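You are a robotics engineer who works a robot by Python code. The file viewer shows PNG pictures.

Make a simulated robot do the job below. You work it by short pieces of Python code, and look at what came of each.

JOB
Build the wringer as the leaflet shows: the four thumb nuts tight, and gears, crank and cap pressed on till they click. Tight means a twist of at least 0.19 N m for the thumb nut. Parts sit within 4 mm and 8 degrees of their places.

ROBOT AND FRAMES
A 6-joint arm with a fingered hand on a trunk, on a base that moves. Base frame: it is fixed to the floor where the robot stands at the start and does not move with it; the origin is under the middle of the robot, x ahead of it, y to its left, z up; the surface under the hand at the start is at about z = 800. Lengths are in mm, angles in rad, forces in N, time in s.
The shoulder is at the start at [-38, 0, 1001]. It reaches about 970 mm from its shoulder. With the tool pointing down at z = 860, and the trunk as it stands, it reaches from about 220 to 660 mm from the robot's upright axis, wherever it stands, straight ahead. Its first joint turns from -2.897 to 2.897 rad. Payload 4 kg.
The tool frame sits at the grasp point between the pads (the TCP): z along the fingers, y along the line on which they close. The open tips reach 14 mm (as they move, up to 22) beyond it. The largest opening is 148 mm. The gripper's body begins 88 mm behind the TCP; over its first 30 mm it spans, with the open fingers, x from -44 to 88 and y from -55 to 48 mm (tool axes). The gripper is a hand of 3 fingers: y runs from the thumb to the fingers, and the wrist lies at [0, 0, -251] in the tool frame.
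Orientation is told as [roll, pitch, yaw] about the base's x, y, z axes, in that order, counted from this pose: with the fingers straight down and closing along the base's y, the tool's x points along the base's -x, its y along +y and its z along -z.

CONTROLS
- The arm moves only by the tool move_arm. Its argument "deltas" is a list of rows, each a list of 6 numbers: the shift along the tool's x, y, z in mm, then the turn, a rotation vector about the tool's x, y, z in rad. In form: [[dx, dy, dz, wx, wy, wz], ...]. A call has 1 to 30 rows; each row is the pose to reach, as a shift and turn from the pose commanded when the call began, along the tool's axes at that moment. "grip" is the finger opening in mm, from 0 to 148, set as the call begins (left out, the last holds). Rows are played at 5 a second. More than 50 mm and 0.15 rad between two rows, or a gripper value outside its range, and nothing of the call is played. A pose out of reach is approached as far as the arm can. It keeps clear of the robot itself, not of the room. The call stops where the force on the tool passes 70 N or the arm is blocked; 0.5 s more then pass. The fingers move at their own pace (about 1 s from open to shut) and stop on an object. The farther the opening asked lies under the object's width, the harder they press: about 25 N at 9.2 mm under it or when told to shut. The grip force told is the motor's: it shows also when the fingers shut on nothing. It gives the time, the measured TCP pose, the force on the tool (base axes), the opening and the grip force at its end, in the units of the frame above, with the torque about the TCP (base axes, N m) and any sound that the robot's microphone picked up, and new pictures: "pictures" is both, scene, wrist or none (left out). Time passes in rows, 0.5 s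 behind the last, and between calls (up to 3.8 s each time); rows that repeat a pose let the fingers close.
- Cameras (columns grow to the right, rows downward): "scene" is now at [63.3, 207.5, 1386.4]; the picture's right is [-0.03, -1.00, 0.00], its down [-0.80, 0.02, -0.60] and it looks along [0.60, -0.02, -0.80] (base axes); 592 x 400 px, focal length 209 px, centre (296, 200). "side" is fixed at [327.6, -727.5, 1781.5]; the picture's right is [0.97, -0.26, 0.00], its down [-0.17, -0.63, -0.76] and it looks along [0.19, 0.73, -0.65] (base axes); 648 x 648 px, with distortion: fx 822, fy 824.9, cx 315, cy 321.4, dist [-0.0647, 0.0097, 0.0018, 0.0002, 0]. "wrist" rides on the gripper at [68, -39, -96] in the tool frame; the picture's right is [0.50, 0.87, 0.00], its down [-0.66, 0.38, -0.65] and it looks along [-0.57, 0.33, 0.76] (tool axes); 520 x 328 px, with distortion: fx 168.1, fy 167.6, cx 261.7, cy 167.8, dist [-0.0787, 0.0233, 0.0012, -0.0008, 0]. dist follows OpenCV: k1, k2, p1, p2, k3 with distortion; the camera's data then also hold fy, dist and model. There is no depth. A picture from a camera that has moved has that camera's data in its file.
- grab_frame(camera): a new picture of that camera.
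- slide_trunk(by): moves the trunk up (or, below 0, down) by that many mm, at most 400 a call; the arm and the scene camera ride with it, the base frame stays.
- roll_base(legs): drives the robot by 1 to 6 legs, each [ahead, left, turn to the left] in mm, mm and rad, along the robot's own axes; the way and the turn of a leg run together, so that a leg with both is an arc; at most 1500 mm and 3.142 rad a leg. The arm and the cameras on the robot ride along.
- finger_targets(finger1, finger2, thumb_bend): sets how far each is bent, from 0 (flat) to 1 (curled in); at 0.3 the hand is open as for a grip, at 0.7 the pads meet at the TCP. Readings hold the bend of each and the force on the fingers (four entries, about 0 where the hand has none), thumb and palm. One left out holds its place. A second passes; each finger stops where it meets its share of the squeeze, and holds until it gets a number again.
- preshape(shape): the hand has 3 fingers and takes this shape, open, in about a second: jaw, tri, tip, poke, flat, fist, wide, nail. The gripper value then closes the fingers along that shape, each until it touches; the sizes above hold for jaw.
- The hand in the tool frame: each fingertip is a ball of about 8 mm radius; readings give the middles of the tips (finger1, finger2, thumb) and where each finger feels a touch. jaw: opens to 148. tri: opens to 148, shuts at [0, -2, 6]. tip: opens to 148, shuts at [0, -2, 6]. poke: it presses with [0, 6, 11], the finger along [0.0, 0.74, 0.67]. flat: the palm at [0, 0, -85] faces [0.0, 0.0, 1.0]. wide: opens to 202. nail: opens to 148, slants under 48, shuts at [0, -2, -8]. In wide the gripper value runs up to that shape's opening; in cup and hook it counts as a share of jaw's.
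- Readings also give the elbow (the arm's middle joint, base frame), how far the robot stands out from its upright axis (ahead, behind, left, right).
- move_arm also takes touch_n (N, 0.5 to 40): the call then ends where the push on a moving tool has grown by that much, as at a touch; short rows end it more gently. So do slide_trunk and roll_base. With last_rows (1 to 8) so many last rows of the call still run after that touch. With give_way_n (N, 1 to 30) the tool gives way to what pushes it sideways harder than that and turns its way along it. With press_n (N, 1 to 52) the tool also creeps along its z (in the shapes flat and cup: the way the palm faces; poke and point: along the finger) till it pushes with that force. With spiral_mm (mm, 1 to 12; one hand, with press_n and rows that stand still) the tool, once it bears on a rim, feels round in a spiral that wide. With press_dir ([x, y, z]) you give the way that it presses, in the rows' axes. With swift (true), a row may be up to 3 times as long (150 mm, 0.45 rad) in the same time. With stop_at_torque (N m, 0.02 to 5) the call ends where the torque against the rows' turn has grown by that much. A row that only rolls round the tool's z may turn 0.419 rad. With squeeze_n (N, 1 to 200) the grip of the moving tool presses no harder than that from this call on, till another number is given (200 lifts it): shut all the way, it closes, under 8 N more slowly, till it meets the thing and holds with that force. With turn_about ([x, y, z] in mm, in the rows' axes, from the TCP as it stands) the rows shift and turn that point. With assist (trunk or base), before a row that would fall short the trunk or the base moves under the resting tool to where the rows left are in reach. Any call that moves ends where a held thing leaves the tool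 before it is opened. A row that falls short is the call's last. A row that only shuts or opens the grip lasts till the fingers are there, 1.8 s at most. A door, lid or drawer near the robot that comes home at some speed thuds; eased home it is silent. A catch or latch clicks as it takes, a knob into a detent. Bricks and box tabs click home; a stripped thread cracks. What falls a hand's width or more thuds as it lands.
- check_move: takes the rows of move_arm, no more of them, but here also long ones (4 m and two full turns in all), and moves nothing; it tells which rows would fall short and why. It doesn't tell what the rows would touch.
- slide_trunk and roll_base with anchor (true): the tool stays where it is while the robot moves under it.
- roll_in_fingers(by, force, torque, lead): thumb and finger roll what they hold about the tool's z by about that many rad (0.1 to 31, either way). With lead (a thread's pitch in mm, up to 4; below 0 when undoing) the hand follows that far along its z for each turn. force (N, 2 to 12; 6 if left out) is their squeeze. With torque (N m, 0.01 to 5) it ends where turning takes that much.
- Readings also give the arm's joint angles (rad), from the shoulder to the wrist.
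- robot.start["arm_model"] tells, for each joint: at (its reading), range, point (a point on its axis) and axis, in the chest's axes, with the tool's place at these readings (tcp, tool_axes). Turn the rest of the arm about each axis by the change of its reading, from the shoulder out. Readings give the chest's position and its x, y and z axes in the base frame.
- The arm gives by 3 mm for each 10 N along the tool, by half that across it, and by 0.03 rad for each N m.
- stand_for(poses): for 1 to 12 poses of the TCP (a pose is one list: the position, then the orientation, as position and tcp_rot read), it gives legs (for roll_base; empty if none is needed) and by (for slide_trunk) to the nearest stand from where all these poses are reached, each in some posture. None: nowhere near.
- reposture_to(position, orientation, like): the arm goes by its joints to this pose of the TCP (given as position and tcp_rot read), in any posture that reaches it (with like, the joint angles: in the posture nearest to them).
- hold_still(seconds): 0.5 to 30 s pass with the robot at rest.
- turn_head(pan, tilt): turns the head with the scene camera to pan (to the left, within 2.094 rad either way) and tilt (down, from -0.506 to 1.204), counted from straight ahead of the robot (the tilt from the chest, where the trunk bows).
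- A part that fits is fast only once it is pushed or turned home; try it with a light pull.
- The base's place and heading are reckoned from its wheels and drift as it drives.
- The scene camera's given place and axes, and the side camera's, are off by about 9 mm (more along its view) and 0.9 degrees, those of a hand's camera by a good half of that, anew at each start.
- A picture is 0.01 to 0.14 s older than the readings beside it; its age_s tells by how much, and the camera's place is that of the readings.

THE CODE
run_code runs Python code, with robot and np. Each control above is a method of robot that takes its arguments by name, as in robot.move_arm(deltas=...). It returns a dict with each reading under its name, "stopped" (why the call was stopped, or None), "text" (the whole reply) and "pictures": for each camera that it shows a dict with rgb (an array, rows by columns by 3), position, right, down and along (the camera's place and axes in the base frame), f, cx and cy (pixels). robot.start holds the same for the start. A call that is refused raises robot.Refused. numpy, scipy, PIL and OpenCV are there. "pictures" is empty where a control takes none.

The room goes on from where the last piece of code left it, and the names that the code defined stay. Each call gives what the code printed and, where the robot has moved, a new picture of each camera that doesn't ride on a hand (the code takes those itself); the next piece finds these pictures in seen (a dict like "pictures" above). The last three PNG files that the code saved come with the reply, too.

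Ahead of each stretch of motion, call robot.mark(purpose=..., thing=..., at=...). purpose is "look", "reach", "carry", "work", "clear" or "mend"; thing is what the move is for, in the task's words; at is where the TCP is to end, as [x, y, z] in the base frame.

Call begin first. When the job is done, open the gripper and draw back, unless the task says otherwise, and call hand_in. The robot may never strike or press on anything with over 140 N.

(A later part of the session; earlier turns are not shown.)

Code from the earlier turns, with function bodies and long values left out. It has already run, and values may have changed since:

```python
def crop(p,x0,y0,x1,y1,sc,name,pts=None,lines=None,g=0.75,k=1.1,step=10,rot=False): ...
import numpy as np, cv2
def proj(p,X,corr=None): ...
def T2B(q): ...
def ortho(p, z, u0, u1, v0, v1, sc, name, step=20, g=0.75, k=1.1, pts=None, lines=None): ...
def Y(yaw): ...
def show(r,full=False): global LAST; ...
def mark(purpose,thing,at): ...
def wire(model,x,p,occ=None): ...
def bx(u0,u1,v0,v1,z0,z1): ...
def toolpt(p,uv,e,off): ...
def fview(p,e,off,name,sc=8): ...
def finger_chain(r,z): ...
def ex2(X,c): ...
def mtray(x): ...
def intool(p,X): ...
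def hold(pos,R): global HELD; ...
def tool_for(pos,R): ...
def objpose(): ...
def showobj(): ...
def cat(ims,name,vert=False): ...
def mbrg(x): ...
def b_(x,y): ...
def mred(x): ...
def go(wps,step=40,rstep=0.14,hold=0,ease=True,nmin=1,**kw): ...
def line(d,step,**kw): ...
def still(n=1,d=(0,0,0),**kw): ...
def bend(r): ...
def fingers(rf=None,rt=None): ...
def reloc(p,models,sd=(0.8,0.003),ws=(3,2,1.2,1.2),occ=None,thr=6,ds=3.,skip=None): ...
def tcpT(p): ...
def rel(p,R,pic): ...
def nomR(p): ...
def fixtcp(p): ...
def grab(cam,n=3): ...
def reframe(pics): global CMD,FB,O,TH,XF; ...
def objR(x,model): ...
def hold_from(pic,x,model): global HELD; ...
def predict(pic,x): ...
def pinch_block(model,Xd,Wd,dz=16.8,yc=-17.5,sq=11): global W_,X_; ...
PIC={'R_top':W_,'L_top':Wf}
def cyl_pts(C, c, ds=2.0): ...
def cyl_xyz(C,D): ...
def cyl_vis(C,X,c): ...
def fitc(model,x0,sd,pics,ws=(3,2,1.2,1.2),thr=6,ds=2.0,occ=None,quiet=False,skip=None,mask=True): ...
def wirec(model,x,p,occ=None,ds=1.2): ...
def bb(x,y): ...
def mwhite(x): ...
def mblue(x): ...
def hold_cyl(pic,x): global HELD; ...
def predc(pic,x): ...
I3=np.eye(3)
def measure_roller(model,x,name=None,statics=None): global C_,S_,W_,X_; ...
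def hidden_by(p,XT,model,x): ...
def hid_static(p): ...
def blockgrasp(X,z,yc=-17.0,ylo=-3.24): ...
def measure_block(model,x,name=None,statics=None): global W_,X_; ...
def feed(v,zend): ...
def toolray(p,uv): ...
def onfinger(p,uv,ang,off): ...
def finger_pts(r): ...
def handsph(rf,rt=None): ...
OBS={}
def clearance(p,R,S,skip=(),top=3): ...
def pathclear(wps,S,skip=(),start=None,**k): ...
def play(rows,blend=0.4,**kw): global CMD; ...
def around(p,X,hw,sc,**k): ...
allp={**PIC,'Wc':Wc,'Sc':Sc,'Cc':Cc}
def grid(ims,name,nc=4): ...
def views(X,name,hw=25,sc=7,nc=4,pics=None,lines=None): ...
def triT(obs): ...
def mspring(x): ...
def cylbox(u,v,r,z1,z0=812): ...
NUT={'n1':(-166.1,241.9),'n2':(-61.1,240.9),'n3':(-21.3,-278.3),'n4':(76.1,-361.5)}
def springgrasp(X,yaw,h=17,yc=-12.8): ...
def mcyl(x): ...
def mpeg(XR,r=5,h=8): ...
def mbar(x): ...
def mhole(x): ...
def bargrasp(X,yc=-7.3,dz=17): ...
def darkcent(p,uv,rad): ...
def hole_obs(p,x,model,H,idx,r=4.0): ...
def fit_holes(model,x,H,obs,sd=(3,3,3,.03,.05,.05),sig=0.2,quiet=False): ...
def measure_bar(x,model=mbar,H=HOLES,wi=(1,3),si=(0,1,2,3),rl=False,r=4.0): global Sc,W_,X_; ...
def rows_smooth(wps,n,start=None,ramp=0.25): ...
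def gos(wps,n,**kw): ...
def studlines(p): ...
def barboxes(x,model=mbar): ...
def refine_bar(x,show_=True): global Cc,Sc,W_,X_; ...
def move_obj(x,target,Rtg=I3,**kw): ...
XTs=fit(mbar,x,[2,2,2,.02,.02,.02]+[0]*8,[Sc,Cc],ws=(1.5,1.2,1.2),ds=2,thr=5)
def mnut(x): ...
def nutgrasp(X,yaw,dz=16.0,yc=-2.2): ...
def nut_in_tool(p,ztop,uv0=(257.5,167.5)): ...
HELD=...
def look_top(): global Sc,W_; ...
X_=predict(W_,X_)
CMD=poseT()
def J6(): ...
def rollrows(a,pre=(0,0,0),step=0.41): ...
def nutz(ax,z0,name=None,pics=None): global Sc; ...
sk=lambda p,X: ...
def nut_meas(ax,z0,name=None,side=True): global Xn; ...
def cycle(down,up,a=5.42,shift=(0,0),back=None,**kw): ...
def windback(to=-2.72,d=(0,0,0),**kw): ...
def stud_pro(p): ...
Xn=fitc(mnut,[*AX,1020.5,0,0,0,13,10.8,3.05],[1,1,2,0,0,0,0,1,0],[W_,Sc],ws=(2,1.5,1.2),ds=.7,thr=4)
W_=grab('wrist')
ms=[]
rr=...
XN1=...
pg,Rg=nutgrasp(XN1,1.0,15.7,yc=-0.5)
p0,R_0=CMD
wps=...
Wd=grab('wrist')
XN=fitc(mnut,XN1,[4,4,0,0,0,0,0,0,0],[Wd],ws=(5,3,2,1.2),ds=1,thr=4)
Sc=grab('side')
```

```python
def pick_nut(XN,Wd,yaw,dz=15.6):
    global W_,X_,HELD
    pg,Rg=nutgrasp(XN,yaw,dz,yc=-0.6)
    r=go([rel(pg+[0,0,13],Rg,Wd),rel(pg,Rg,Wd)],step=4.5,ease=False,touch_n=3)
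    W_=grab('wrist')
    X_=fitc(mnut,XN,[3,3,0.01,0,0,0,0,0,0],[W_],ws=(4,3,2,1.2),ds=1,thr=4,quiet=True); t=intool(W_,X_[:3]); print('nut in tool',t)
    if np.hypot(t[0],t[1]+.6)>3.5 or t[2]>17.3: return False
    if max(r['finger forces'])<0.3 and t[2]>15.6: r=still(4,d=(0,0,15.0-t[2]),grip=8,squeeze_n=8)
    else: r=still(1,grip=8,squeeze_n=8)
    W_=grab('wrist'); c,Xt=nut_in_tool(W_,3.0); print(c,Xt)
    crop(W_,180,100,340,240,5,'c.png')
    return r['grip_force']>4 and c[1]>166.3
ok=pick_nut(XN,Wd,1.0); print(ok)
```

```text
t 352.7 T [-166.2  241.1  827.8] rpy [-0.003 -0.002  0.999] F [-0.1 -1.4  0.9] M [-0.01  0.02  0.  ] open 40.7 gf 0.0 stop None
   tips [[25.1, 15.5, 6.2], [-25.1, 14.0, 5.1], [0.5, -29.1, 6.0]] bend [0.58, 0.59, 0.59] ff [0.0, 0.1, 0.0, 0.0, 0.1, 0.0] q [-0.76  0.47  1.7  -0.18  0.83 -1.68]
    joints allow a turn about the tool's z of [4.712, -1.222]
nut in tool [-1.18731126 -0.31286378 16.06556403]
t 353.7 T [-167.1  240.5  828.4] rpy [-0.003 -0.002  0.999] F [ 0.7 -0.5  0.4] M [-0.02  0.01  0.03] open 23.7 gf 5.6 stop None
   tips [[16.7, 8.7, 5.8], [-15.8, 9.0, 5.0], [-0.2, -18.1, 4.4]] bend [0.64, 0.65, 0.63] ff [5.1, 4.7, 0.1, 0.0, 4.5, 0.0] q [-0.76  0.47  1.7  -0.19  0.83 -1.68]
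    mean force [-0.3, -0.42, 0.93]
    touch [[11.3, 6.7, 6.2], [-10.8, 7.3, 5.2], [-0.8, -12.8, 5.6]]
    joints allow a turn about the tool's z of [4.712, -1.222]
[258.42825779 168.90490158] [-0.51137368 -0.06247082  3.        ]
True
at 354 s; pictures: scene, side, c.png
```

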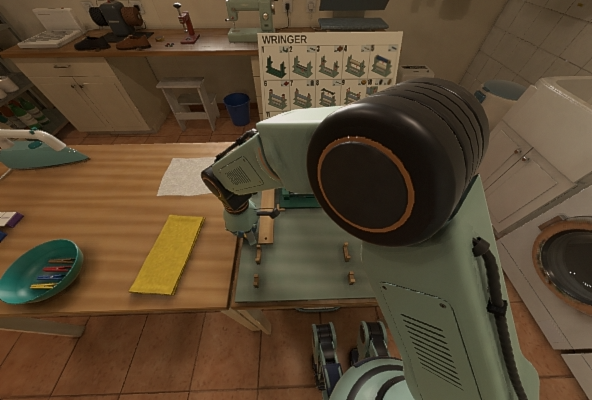

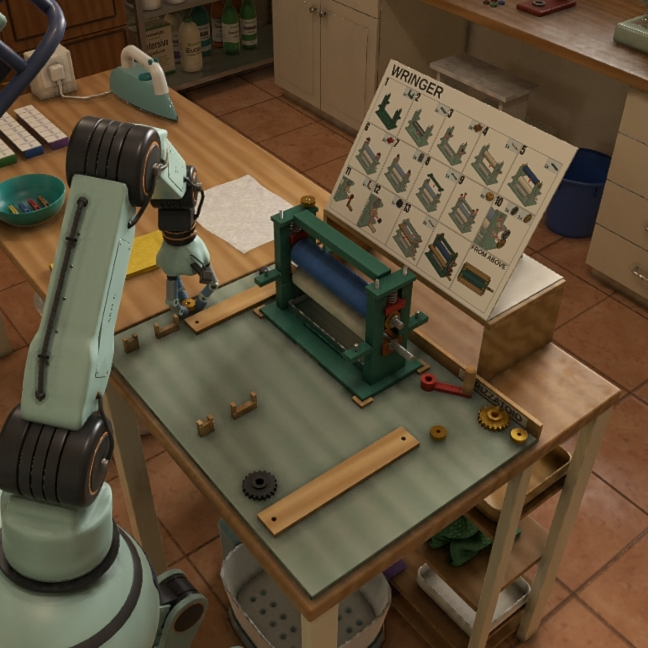

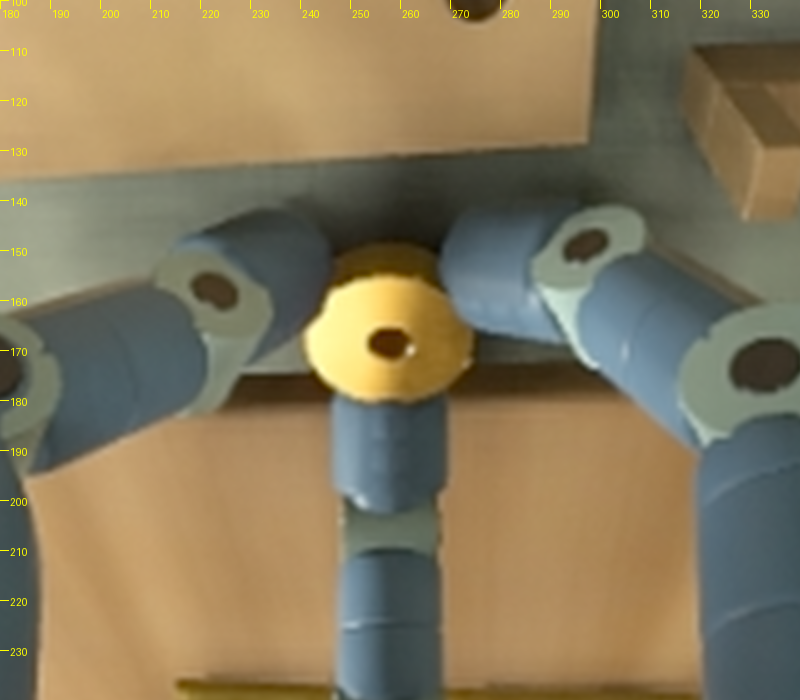

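```python
def carry_nut(ax,yaw,via):
    global HELD
    c,Xt=nut_in_tool(W_,2.5); Rt=Y(yaw); HELD=(Xt+[0,0,10.8],Rt.T@I3)
    pt,Rt=tool_for([*ax,1045],I3); p0,R_0=CMD
    wps=[(p0+[0,0,22],R_0)]+via+[(pt+[0,0,14],Rt),(pt,Rt)]
    print(pathclear(wps,np.vstack([handsph(19),[[0,0,5,9]]]),skip=('mat','n1','n3','n4'),step=32))
    mark('carry','thumb nut',[*ax,1039])
    return go(wps,step=32)
def stud_vs_nut(ax):
    global Xn,XST
    look_top(); c,Xt=nut_in_tool(W_,2.5); print('hole px',c)
    XST=fitc(mcyl,[*ax,1019,0,0,0,2.9,14.5],[.7,.7,0,0,0,0,0,0],[W_,Sc],ws=(2,1.5,1.2),ds=.7,thr=4,mask=False)
    p,Rt=tcpT(W_); x=np.r_[p+Rt@(Xt+[0,0,10.8]),0,0,0,13,10.8,3.05]; print('pred',x[:3].round(2))
    Xn=fitc(mnut,x,[1,1,1.5,0,.02,.02,0,0,0],[W_,Sc],ws=(2,1.5,1.2),ds=1,thr=4); print(intool(W_,Xn[:3]))
    ln=lambda p:wirec(mnut,Xn,p)+wirec(mcyl,XST,p)+wire(mbar,XTs,p)
    crop(W_,190,110,330,200,9,'a.png',lines=ln(W_)); c=proj(Sc,T2B(Xn[:3])[None])[0]
    crop(Sc,c[0]-35,c[1]-30,c[0]+35,c[1]+30,14,'b.png',lines=ln(Sc))
    return x
AX=np.array([-28.4,125.2])
r=carry_nut(AX,1.6,[(np.array([-150,232,950.]),Y(1.15)),(np.array([-95,195,1055.]),Y(1.4)),(np.array([-45,142,1080.]),Y(1.58))])
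xp=stud_vs_nut(AX)
```

```text
(13, [(10.3, 'stud-11', [-29.0, 125.0, 1058.0]), (12.3, 'cradle3', [-167.0, 241.0, 844.0]), (22.3, 'stud-11', [-29.0, 125.0, 1070.0])], (10.3, 'stud-11', [-29.0, 125.0, 1058.0]))
t 356.8 T [ -28.2  126.6 1058.3] rpy [-0.004 -0.003  1.603] F [ 0.2 -0.5 -0.8] M [ 0.01 -0.    0.04] open 23.1 gf 5.6 stop None
   tips [[16.7, 8.7, 5.8], [-15.8, 9.0, 5.0], [-0.2, -18.1, 4.4]] bend [0.64, 0.65, 0.64] ff [4.4, 4.1, 0.1, 0.0, 4.5, 0.1] q [-0.48  0.38  1.09 -0.09  1.49 -2.69]
    touch [[12.7, 5.3, 5.8], [-11.5, 6.2, 4.9], [-0.5, -13.2, 4.7]]
    joints allow a turn about the tool's z of [5.585, -0.175]
reloc n 388 rms 0.5 dTCP [1.14 1.67 1.3 ] drot [-0.0114  0.0066  0.0003]
reloc n 1386 rms 0.34 dTCP [-0.19 -0.31  0.98] drot [-0.0015  0.     -0.0011]
hole px [258.02585438 168.71809271]
fit [ -28.181  125.509 1019.       0.       0.       0.       2.9     14.5  ] 
  sd [0.136 0.184 0.    0.    0.    0.    0.    0.   ] n [62, 71] rms 0.2
pred [ -28.44  126.37 1045.59]
fit [ -28.641  126.698 1045.302    0.       0.005    0.006   13.      10.8      3.05 ] 
  sd [0.198 0.275 0.306 0.    0.011 0.013 0.    0.    0.   ] n [81, 46] rms 0.32
[-0.36125849 -0.4746816  13.58977313]
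at 357 s; pictures: scene, side, a.png, b.png
```

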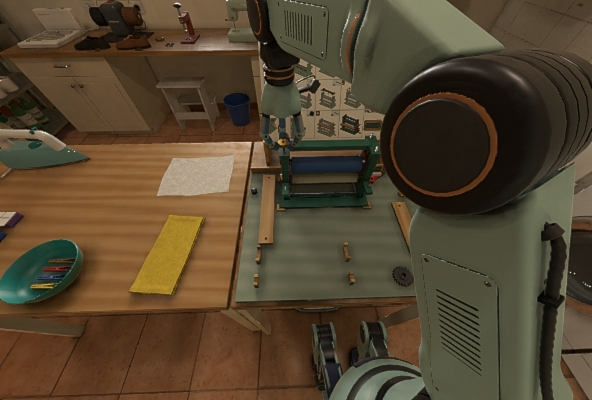

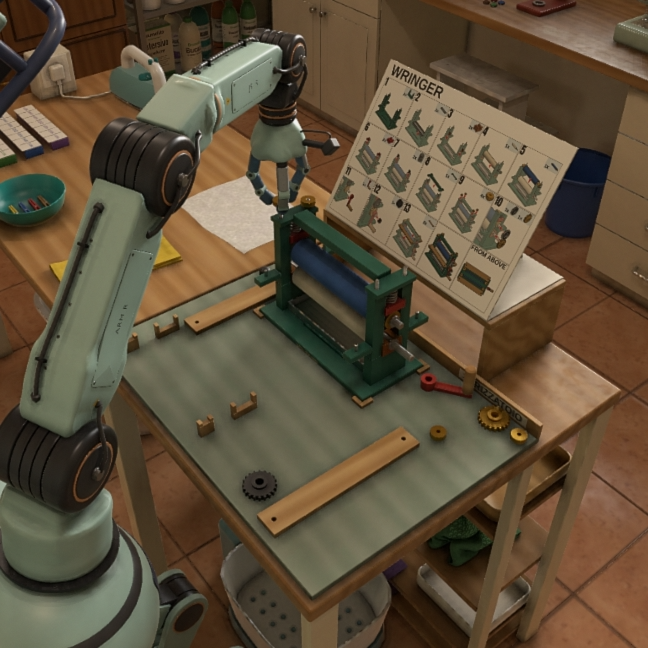

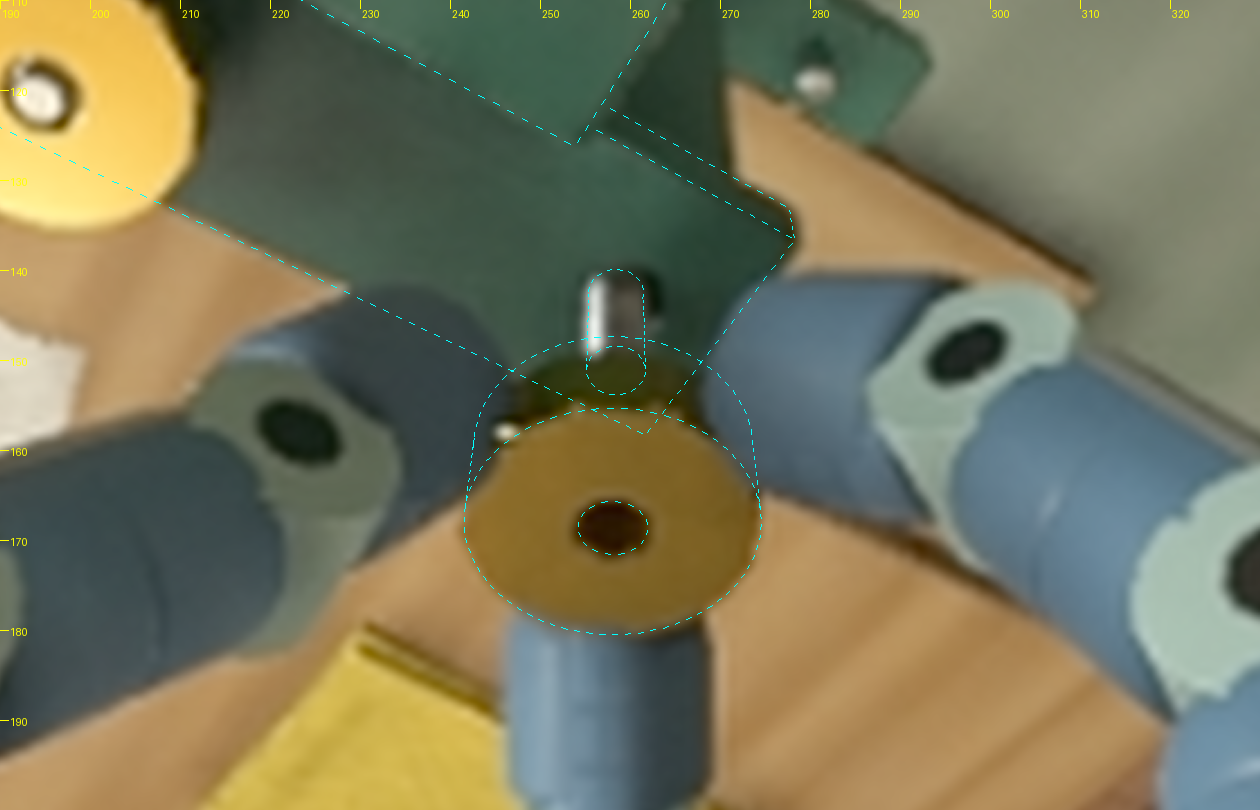

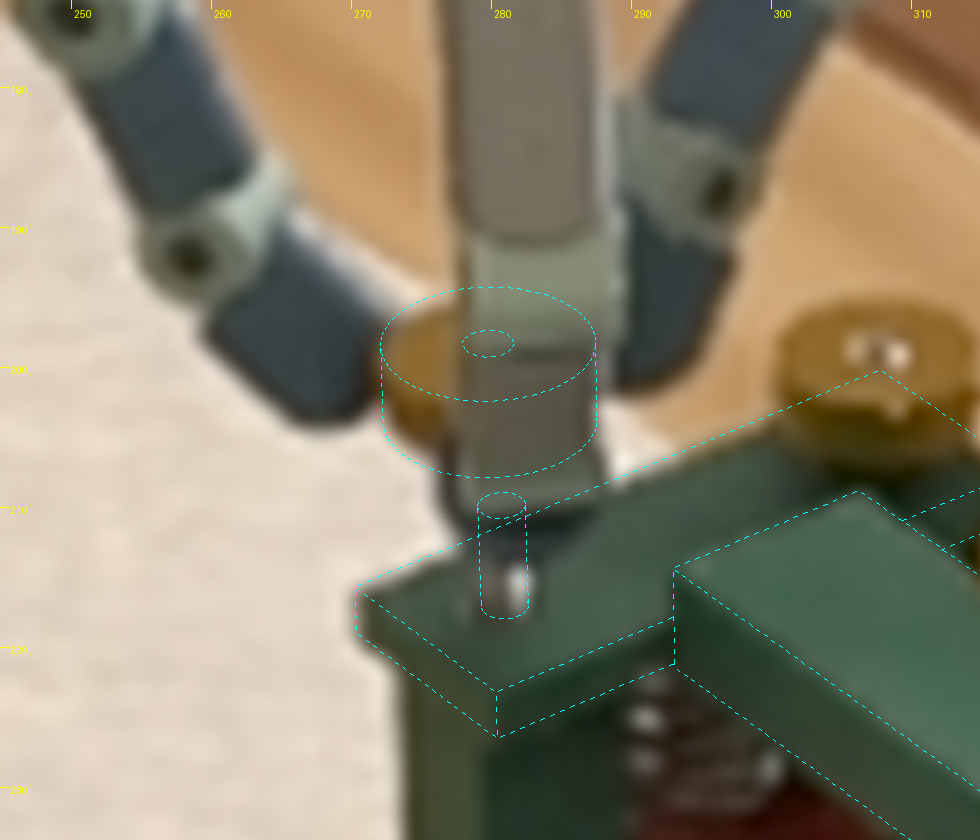

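```python
def lower_nut(dxy,ztop):
    D=ztop-1033.5
    ds=[D*.35,D*.7,D-1.2]+list(D+np.arange(0,4,1.3))+list(D+np.array([4.5,6,7,8,9,10,11]))
    return play([np.r_[CMD[1].T@np.array([*(np.array(dxy)*min(1,(i+1)/2)),-d]),0,0,0] for i,d in enumerate(ds)],touch_n=2.5,blend=0)
dxy=XST[:2]-(Xn[:2]+xp[:2])/2; print(dxy)
r=lower_nut(dxy,(Xn[2]+xp[2])/2)
t=nut_meas(XST[:2],1026,'a.png',side=False); print(nut_in_tool(W_,2.5))
```

```text
[ 0.35903378 -1.02504175]
t 359.7 T [ -27.5  125.  1039.3] rpy [-0.004 -0.003  1.601] F [-0.1 -0.5  0. ] M [ 0.02 -0.01 -0.01] open 24.0 gf 6.8 stop stopped in row 12: the force on the tool changed by as much as was asked; the commanded pose now lies on the row's line, as far along as the tool got
   tips [[16.7, 8.7, 5.8], [-15.8, 9.0, 5.0], [-0.2, -18.1, 4.4]] bend [0.64, 0.65, 0.64] ff [4.6, 5.5, 0.1, 0.0, 5.8, 0.0] q [-0.47  0.38  1.14 -0.09  1.44 -2.69]
    touch [[12.1, 6.3, 6.3], [-11.1, 6.0, 5.1], [-0.8, -11.8, 4.9]]
    joints allow a turn about the tool's z of [5.585, -0.175]
    stopped in row 12 the force on the tool changed by as much as was asked; the commanded pose now lies on the row's line, as far along as the tool got
reloc n 366 rms 0.43 dTCP [1.66 1.76 1.6 ] drot [-0.0065  0.0055 -0.0006]
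reloc n 1373 rms 0.33 dTCP [-0.14 -0.21  0.81] drot [-0.0016 -0.0002 -0.001 ]
nut [ -28.23  125.56 1027.29] in tool [-0.41 -0.43 13.  ]
(array([258.10447492, 169.69813065]), array([-0.93876512, -0.10386629,  2.5       ]))
at 360 s; pictures: scene, side, a.png
```

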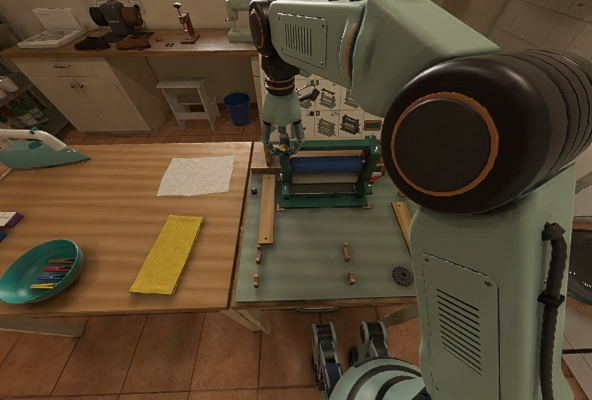

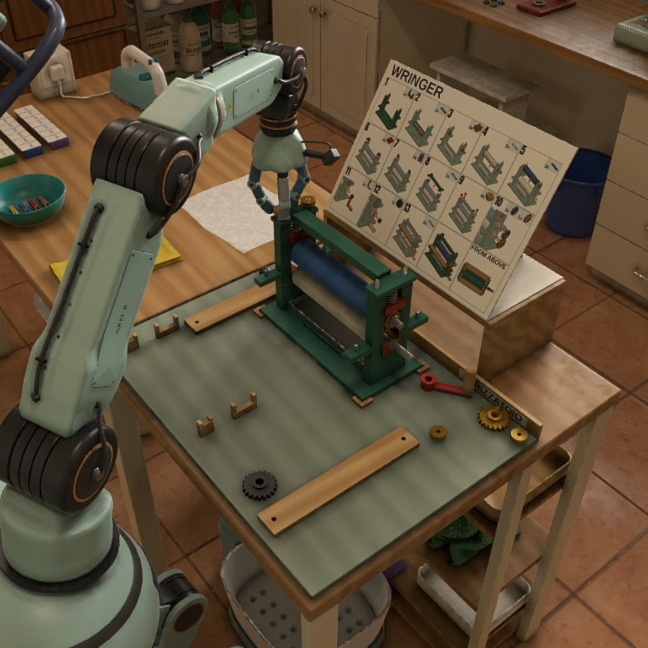

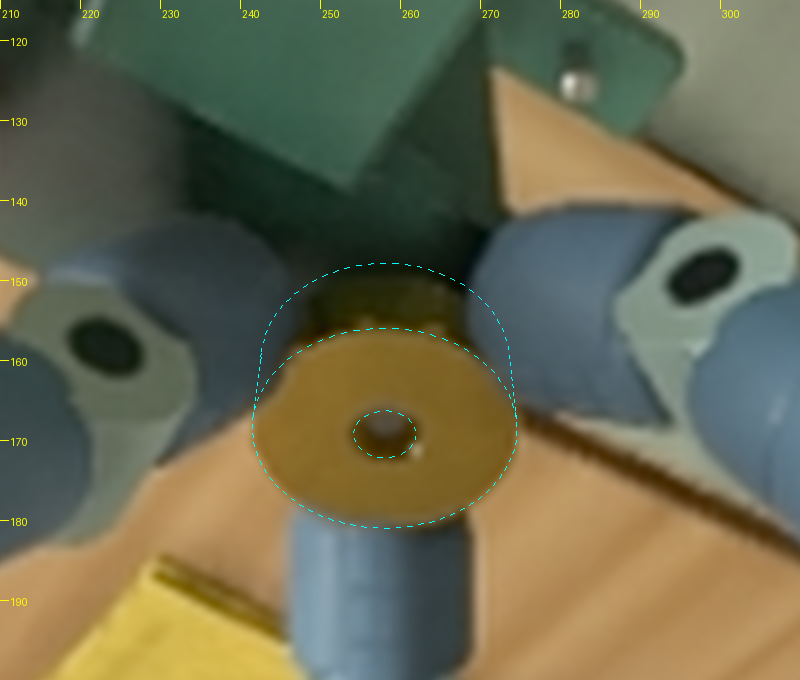

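```python
def to_rim(t):
    mark('work','thumb nut',CMD[0]+[0,0,-4])
    up=26.6-t[2]
    r=play([[0,0,0,0,0,0]]*2+[[0,0,-up*.5,0,0,0],[0,0,-up,0,0,0]],grip=31,blend=0)
    r=play([[0,0,0,0,0,0]]*2,grip=21,blend=0)
    return r
def run_down(ax,n,z0):
    ims=[]
    for i in range(n):
        W=grab('wrist'); ims.append(stud_pro(W))
        r=cycle(7.0,6.13,a=min(5.42,2.74-J6()))
        if r['stopped']: r=windback()
    W=grab('wrist'); ims.append(stud_pro(W)); grid(ims,'b.png')
    return nut_meas(ax,z0-n*.87,'a.png',side=False)
r=to_rim(t)
t=nut_meas(XST[:2],1027,'c.png',side=False)
```

```text
t 361.7 T [ -28.6  124.8 1053.3] rpy [-0.004 -0.003  1.601] F [-0.2  0.3  0.6] M [-0.03  0.    0.01] open 30.8 gf 0.1 stop None
   tips [[19.7, 11.0, 6.0], [-20.0, 10.8, 5.9], [0.3, -23.8, 5.9]] bend [0.62, 0.62, 0.61] ff [0.0, 0.0, 0.1, 0.1, 0.1, 0.0] q [-0.47  0.38  1.11 -0.09  1.47 -2.69]
    joints allow a turn about the tool's z of [5.585, -0.175]
t 363.2 T [ -28.6  126.1 1051.3] rpy [-0.004 -0.003  1.601] F [ 1.2 -0.1  0.2] M [-0.03 -0.01  0.02] open 20.5 gf 0.0 stop None
   tips [[16.7, 9.0, 6.3], [-15.3, 8.8, 6.1], [-0.6, -17.4, 6.4]] bend [0.65, 0.65, 0.64] ff [0.1, 0.0, 0.0, 0.1, 0.0, 0.0] q [-0.47  0.38  1.11 -0.09  1.47 -2.69]
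    mean force [-0.04, -0.16, 0.07]
    joints allow a turn about the tool's z of [5.585, -0.175]
reloc n 379 rms 0.41 dTCP [0.26 0.3  2.26] drot [0.0001 0.0026 0.0002]
reloc n 1382 rms 0.33 dTCP [-0.16 -0.28  0.93] drot [-0.0015 -0.0001 -0.0011]
nut [ -28.94  125.47 1026.43] in tool [-1.68  0.31 27.53]
at 363 s; pictures: scene, side, c.png
```

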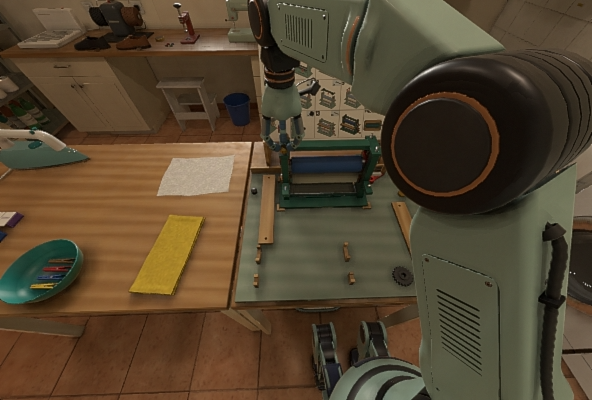

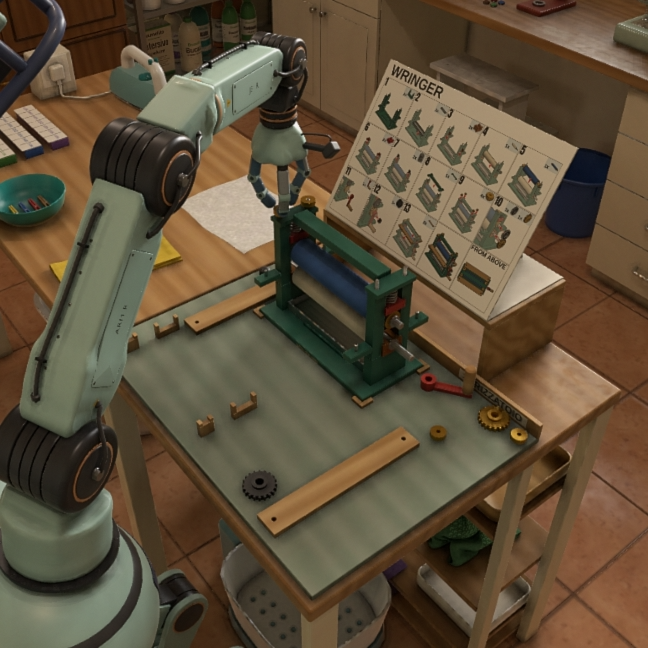

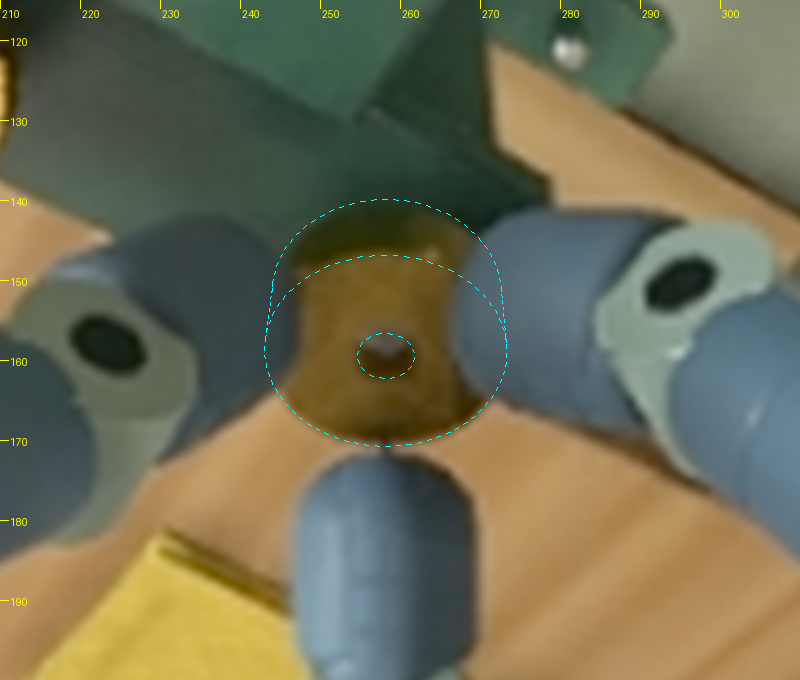

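```python
t=run_down(XST[:2],5,1026.4)
```

```text
t 369.7 T [ -28.7  124.6 1049.6] rpy [0.003 0.004 1.609] F [0.5 0.3 0.3] M [ 0.    0.01 -0.01] open 20.2 gf 0.1 stop None
   tips [[16.7, 9.0, 6.3], [-15.3, 8.8, 6.1], [-0.6, -17.4, 6.4]] bend [0.64, 0.64, 0.65] ff [0.0, 0.0, 0.0, 0.1, 0.1, 0.0] q [-0.47  0.39  1.1  -0.09  1.48 -2.7 ]
    joints allow a turn about the tool's z of [5.585, -0.175]
t 376.1 T [ -28.7  124.6 1049.8] rpy [0.001 0.    1.603] F [-0.1 -0.3  0.1] M [-0.01 -0.03 -0.05] open 21.6 gf 0.0 stop None
   tips [[15.8, 8.6, 5.5], [-14.6, 9.1, 5.3], [-0.6, -17.4, 6.4]] bend [0.65, 0.65, 0.64] ff [0.1, 0.0, 0.0, 0.0, 0.0, 0.1] q [-0.47  0.38  1.1  -0.09  1.48 -2.69]
    joints allow a turn about the tool's z of [5.585, -0.175]
t 382.6 T [ -28.8  126.1 1049.4] rpy [ 0.002 -0.003  1.611] F [-0.3  0.  -0.1] M [ 0.01 -0.03  0.03] open 20.7 gf 0.0 stop None
   tips [[16.3, 9.7, 5.9], [-15.3, 8.6, 6.0], [-0.6, -17.4, 6.4]] bend [0.65, 0.64, 0.65] ff [0.1, 0.0, 0.1, 0.0, 0.0, 0.0] q [-0.47  0.38  1.11 -0.09  1.47 -2.7 ]
    joints allow a turn about the tool's z of [5.585, -0.175]
t 389.0 T [ -29.1  124.7 1048.4] rpy [-0.     0.001  1.611] F [ 0.6 -0.5  1. ] M [ 0.   -0.02  0.04] open 20.9 gf 0.1 stop None
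   tips [[14.9, 8.7, 5.9], [-15.3, 8.6, 6.0], [-0.6, -17.4, 6.4]] bend [0.65, 0.65, 0.64] ff [0.0, 0.0, 0.1, 0.1, 0.0, 0.1] q [-0.47  0.38  1.11 -0.09  1.47 -2.7 ]
    joints allow a turn about the tool's z of [5.585, -0.175]
t 395.4 T [ -29.   124.6 1048.1] rpy [-0.002  0.     1.607] F [ 0.7 -1.1 -0.9] M [ 0.01 -0.03  0.03] open 21.0 gf 0.0 stop None
   tips [[16.1, 9.4, 5.4], [-15.3, 8.6, 6.0], [-0.6, -17.4, 6.4]] bend [0.64, 0.64, 0.65] ff [0.1, 0.0, 0.1, 0.0, 0.0, 0.0] q [-0.47  0.38  1.12 -0.09  1.46 -2.7 ]
    joints allow a turn about the tool's z of [5.585, -0.175]
reloc n 396 rms 0.44 dTCP [0.32 1.54 0.64] drot [-0.0071  0.0002 -0.0091]
reloc n 1383 rms 0.33 dTCP [-0.23 -0.23  0.98] drot [-0.0017 -0.0002 -0.0009]
nut [ -28.73  126.06 1022.55] in tool [-1.   -0.18 26.64]
at 395 s; pictures: scene, side, b.png, a.png
```

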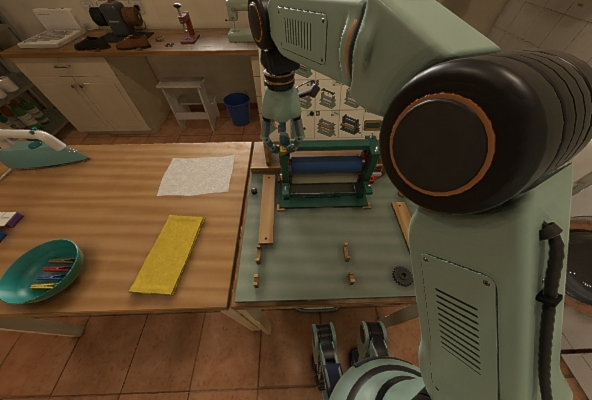

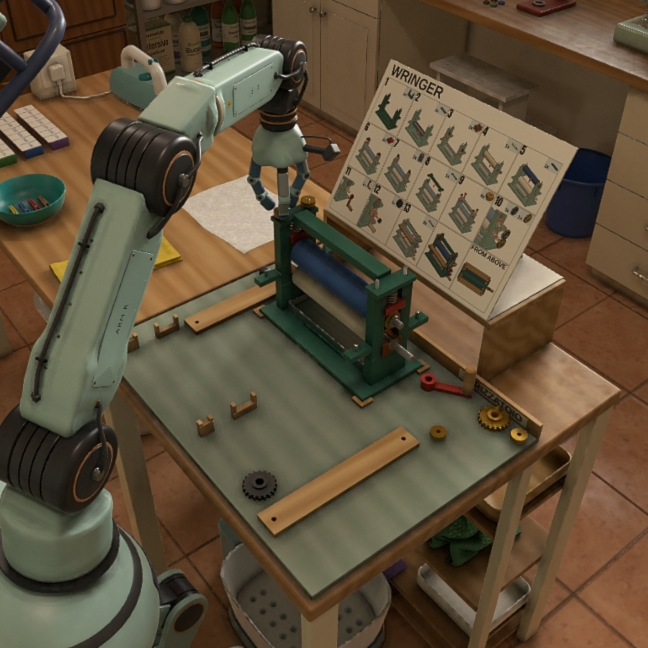

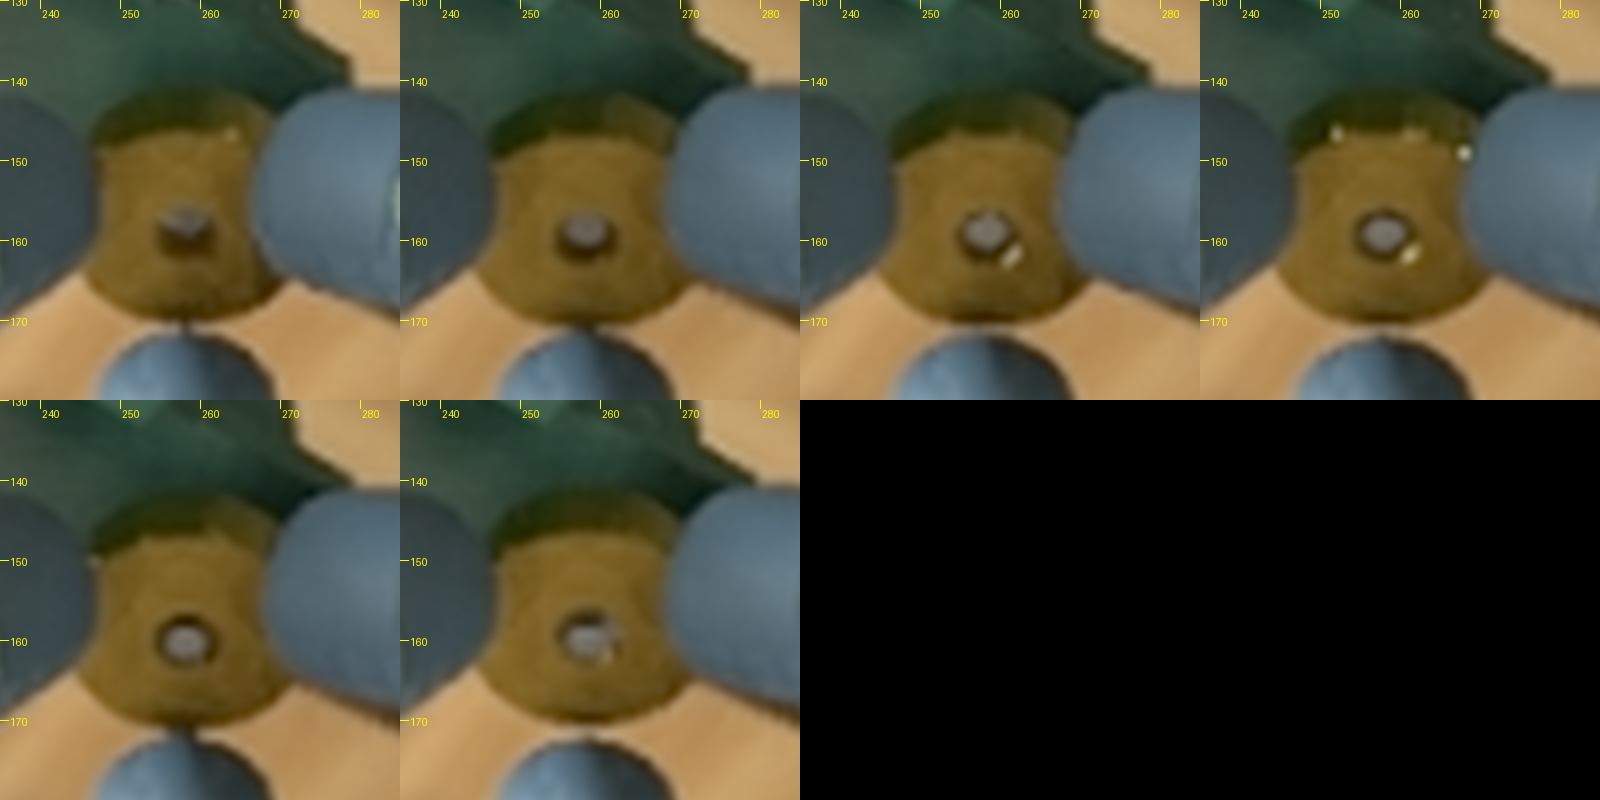

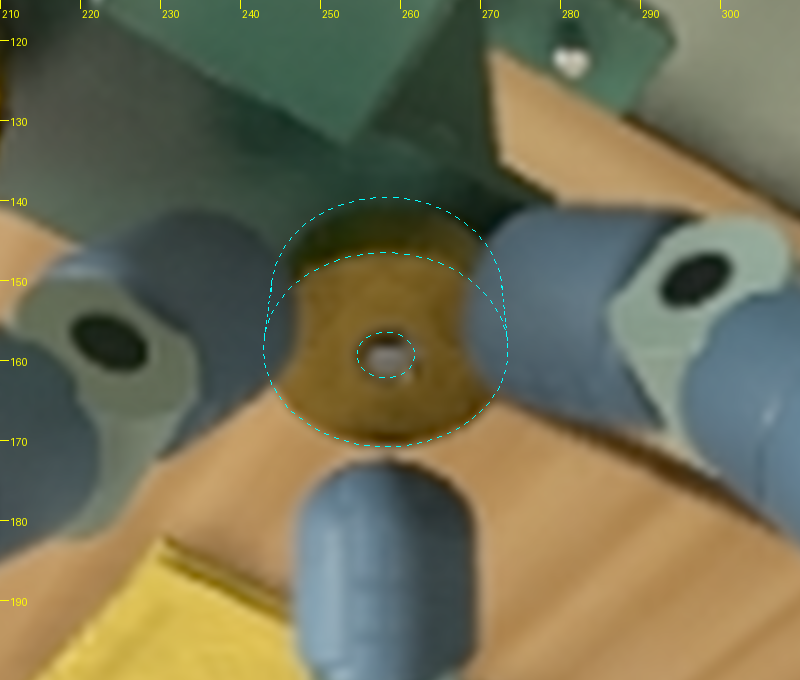

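```python
j0=J6()
r=play([[0,0,7.0,0,0,0]]*2+rollrows(2.74-J6(),(0,0,7.0),0.3),stop_at_torque=0.05,blend=0); print('turned',J6()-j0)
W_=grab('wrist'); crop(W_,210,115,310,200,8,'a.png')
```

```text
t 397.0 T [ -26.9  124.3 1043.5] rpy [-0.002 -0.007  0.792] F [-1.2 -0.1  2.5] M [-0.06 -0.04  0.05] open 22.1 gf 0.0 stop stopped in row 7: the torque grew by the amount asked; the commanded pose is now the measured one
   tips [[17.5, 11.7, 6.8], [-16.4, 9.5, 6.2], [-0.5, -18.5, 4.5]] bend [0.63, 0.64, 0.64] ff [1.6, 0.5, 0.0, 0.0, 5.5, 0.1] q [-0.47  0.38  1.14 -0.09  1.44 -1.88]
    touch [[11.5, 8.0, 8.6], [-11.2, 6.0, 8.2], [2.3, -16.8, 11.2]]
    joints allow a turn about the tool's z of [4.887, -1.047]
    stopped in row 7 the torque grew by the amount asked; the commanded pose is now the measured one
turned 0.8170000000000002
at 397 s; pictures: scene, side, a.png
```

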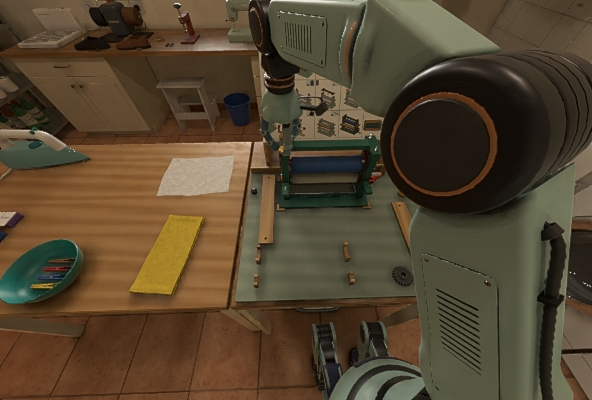

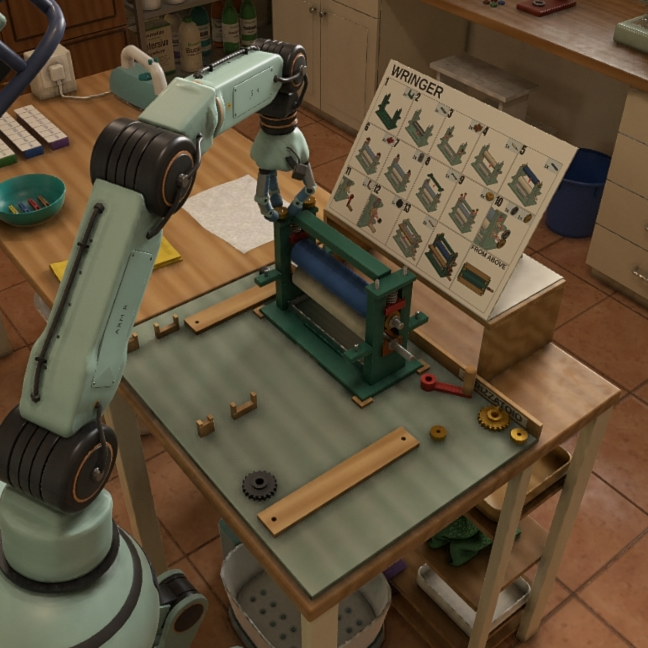

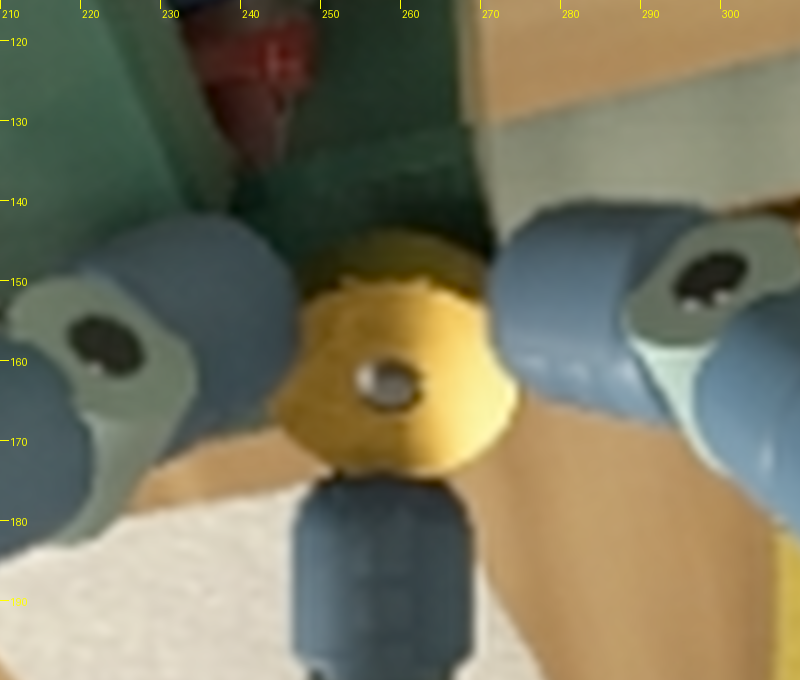

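```python
pre=(0,0,-1.6)
r=play([[*pre,0,0,0]]+rollrows(2.74-J6(),pre,0.4),grip=18,blend=0)
W_=grab('wrist'); crop(W_,210,115,310,200,8,'a.png')
def to_side(yaw_now,yaw_to,up=3.0):
    a=yaw_now-yaw_to
    return play([[0,0,-up,0,0,0]]*2+rollrows(a,(0,0,-up),0.4),grip=35,blend=0)
r=to_side(1.607-5.44,-2.0)
t=nut_meas(XST[:2],1021.5,'b.png',side=True); c=darkcent(W_,proj(W_,T2B(Xn[:3]+[0,0,10.8])[None])[0],5); print(c)
```

```text
t 400.1 T [ -26.7  121.9 1045.3] rpy [-0.013  0.005  2.452] F [ 1.7 -7.6  4.4] M [-0.05 -0.11  0.08] open 19.1 gf 4.9 stop None
   tips [[10.8, 4.1, 4.3], [-2.9, 16.5, 3.1], [-0.2, -14.1, 3.0]] bend [0.69, 0.7, 0.65] ff [4.0, 9.3, 0.0, 0.0, 5.8, 0.0] q [-0.47  0.38  1.14 -0.09  1.44  2.74]
    touch [[7.4, 4.7, 12.4], [-2.9, 11.6, 12.4], [-1.1, -13.2, 10.9]]
    joints allow a turn about the tool's z of [0.175, -5.76]
t 402.0 T [ -26.5  126.3 1045.8] rpy [-0.001  0.005 -1.995] F [0.8 0.  0. ] M [ 0.02 -0.04 -0.02] open 33.4 gf 0.0 stop None
   tips [[22.1, 12.8, 5.4], [-21.5, 12.4, 5.7], [-0.1, -25.7, 5.7]] bend [0.6, 0.61, 0.61] ff [0.1, 0.0, 0.1, 0.0, 0.0, 0.0] q [-0.47  0.38  1.12 -0.09  1.46  0.91]
    joints allow a turn about the tool's z of [2.094, -3.84]
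reloc n 767 rms 0.41 dTCP [ 0.63  1.61 -0.44] drot [-0.0043  0.0004 -0.0119]
reloc n 1361 rms 0.33 dTCP [-0.16 -0.19  0.83] drot [-0.0018 -0.0002 -0.0009]
nut [ -28.39  125.32 1022.42] in tool [-1.88 -1.64 23.42]
[257.87388758 162.35845129]
at 402 s; pictures: scene, side, a.png, b.png
```

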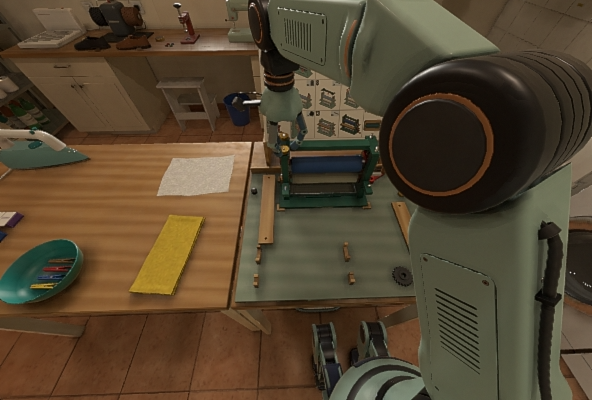

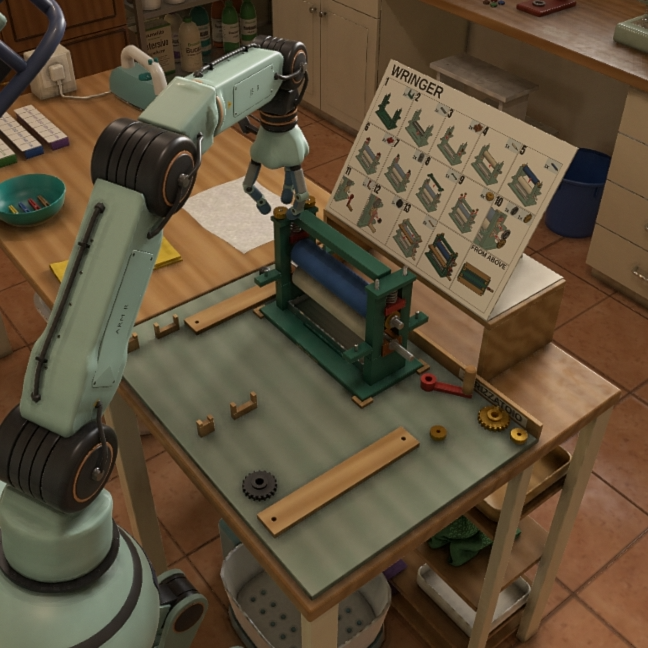

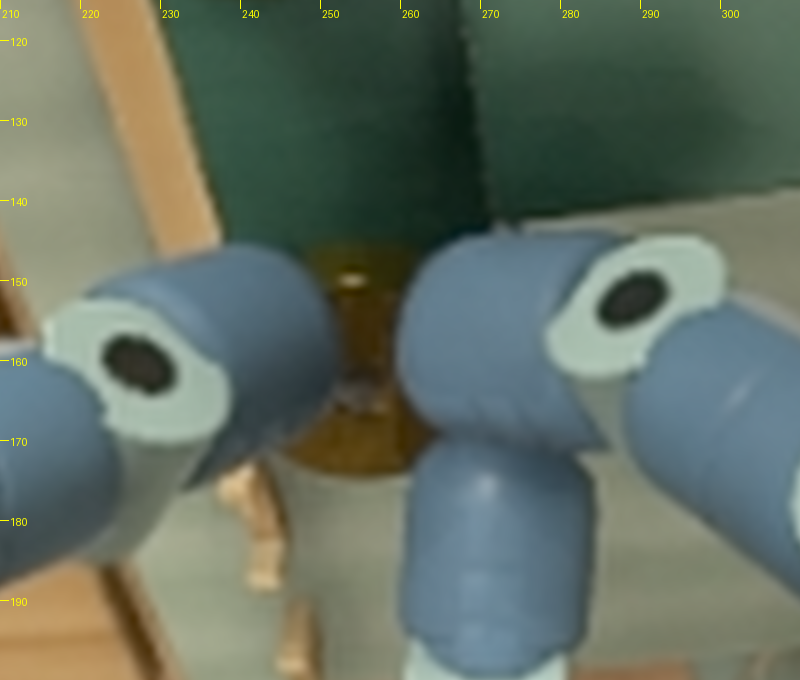

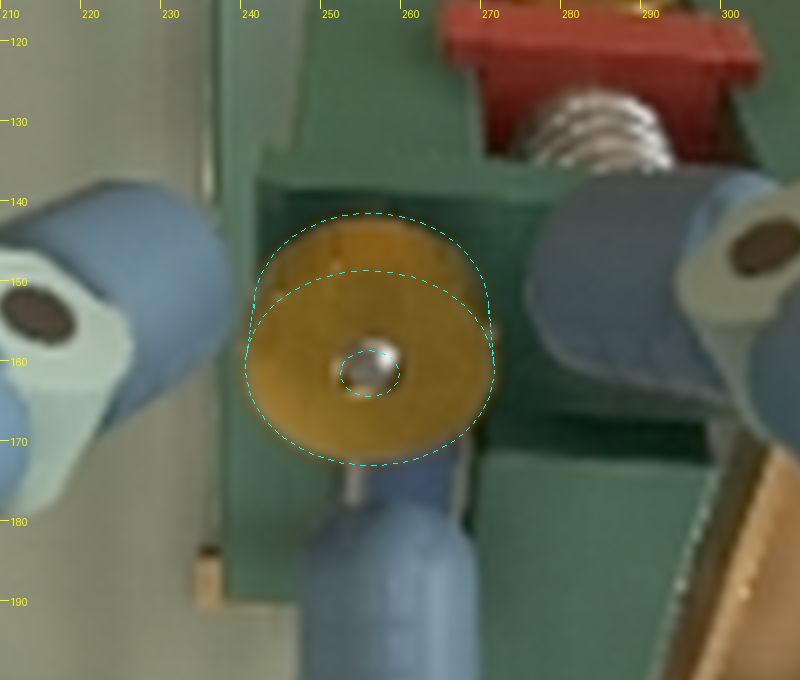

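```python
def tighten(t,T=0.26,sq=17):
    global W_
    dx,dy,dz=t[0]+0.4,t[1]+0.5,t[2]-10.8-3.0
    r=play([[dx*.7,dy*.7,dz*.35,0,0,0],[dx,dy,dz*.65,0,0,0],[dx,dy,dz*.85,0,0,0],[dx,dy,dz,0,0,0]],touch_n=3,blend=0)
    r=play([[0,0,0,0,0,0]],grip=8,squeeze_n=sq,blend=0)
    W_=grab('wrist'); a=crop(W_,200,115,320,215,6,None)
    if min(r['finger forces'][i] for i in(0,1,4))<9: grid([a],'a.png'); return r
    j0=J6(); m0=r['moment'][2]
    r=play([[0,0,0,0,0,0.05*(i+1)] for i in range(18)],stop_at_torque=T,blend=0); print('turned',round(J6()-j0,3),'M',m0,'->',r['moment'][2])
    W_=grab('wrist'); grid([a,crop(W_,200,115,320,215,6,None)],'a.png'); return r
r=tighten(t)
```

```text
t 403.1 T [ -29.8  123.2 1036.2] rpy [ 0.001  0.003 -2.002] F [0.2 0.1 0.9] M [ 0.02 -0.01  0.01] open 33.4 gf 0.0 stop None
   tips [[22.1, 12.8, 5.4], [-21.5, 12.4, 5.7], [-0.1, -25.7, 5.7]] bend [0.6, 0.61, 0.61] ff [0.1, 0.1, 0.0, 0.1, 0.1, 0.0] q [-0.47  0.38  1.15 -0.09  1.43  0.91]
    joints allow a turn about the tool's z of [2.094, -3.84]
t 404.7 T [ -29.1  124.9 1036.4] rpy [ 0.001  0.003 -2.   ] F [-1.3 -0.5 -2.1] M [-0.02 -0.    0.01] open 22.2 gf 17.3 stop None
   tips [[14.7, 9.2, 4.9], [-14.9, 8.6, 4.4], [0.3, -16.6, 5.5]] bend [0.65, 0.65, 0.64] ff [13.5, 14.3, 0.0, 0.1, 14.4, 0.0] q [-0.47  0.38  1.16 -0.09  1.43  0.91]
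    mean force [0.09, -0.23, 0.18]
    touch [[11.1, 5.4, 5.3], [-11.1, 6.0, 5.9], [-0.3, -11.8, 4.6]]
    joints allow a turn about the tool's z of [2.094, -3.84]
t 410.9 T [ -28.2  125.2 1036.6] rpy [-0.003  0.004 -2.887] F [-2.7 -0.1  0.6] M [-0.01  0.02  0.16] open 22.6 gf 16.9 stop None
   tips [[16.7, 8.7, 5.9], [-14.9, 8.6, 4.4], [0.3, -16.6, 5.5]] bend [0.65, 0.65, 0.64] ff [16.6, 14.8, 0.0, 0.0, 15.5, 0.1] q [-0.47  0.38  1.16 -0.09  1.43  1.8 ]
    touch [[12.1, 6.0, 5.5], [-11.4, 7.4, 5.0], [0.1, -12.6, 5.4]]
    joints allow a turn about the tool's z of [1.047, -4.712]
turned 0.89 M 0.01 -> 0.16
at 411 s; pictures: scene, side, a.png
```

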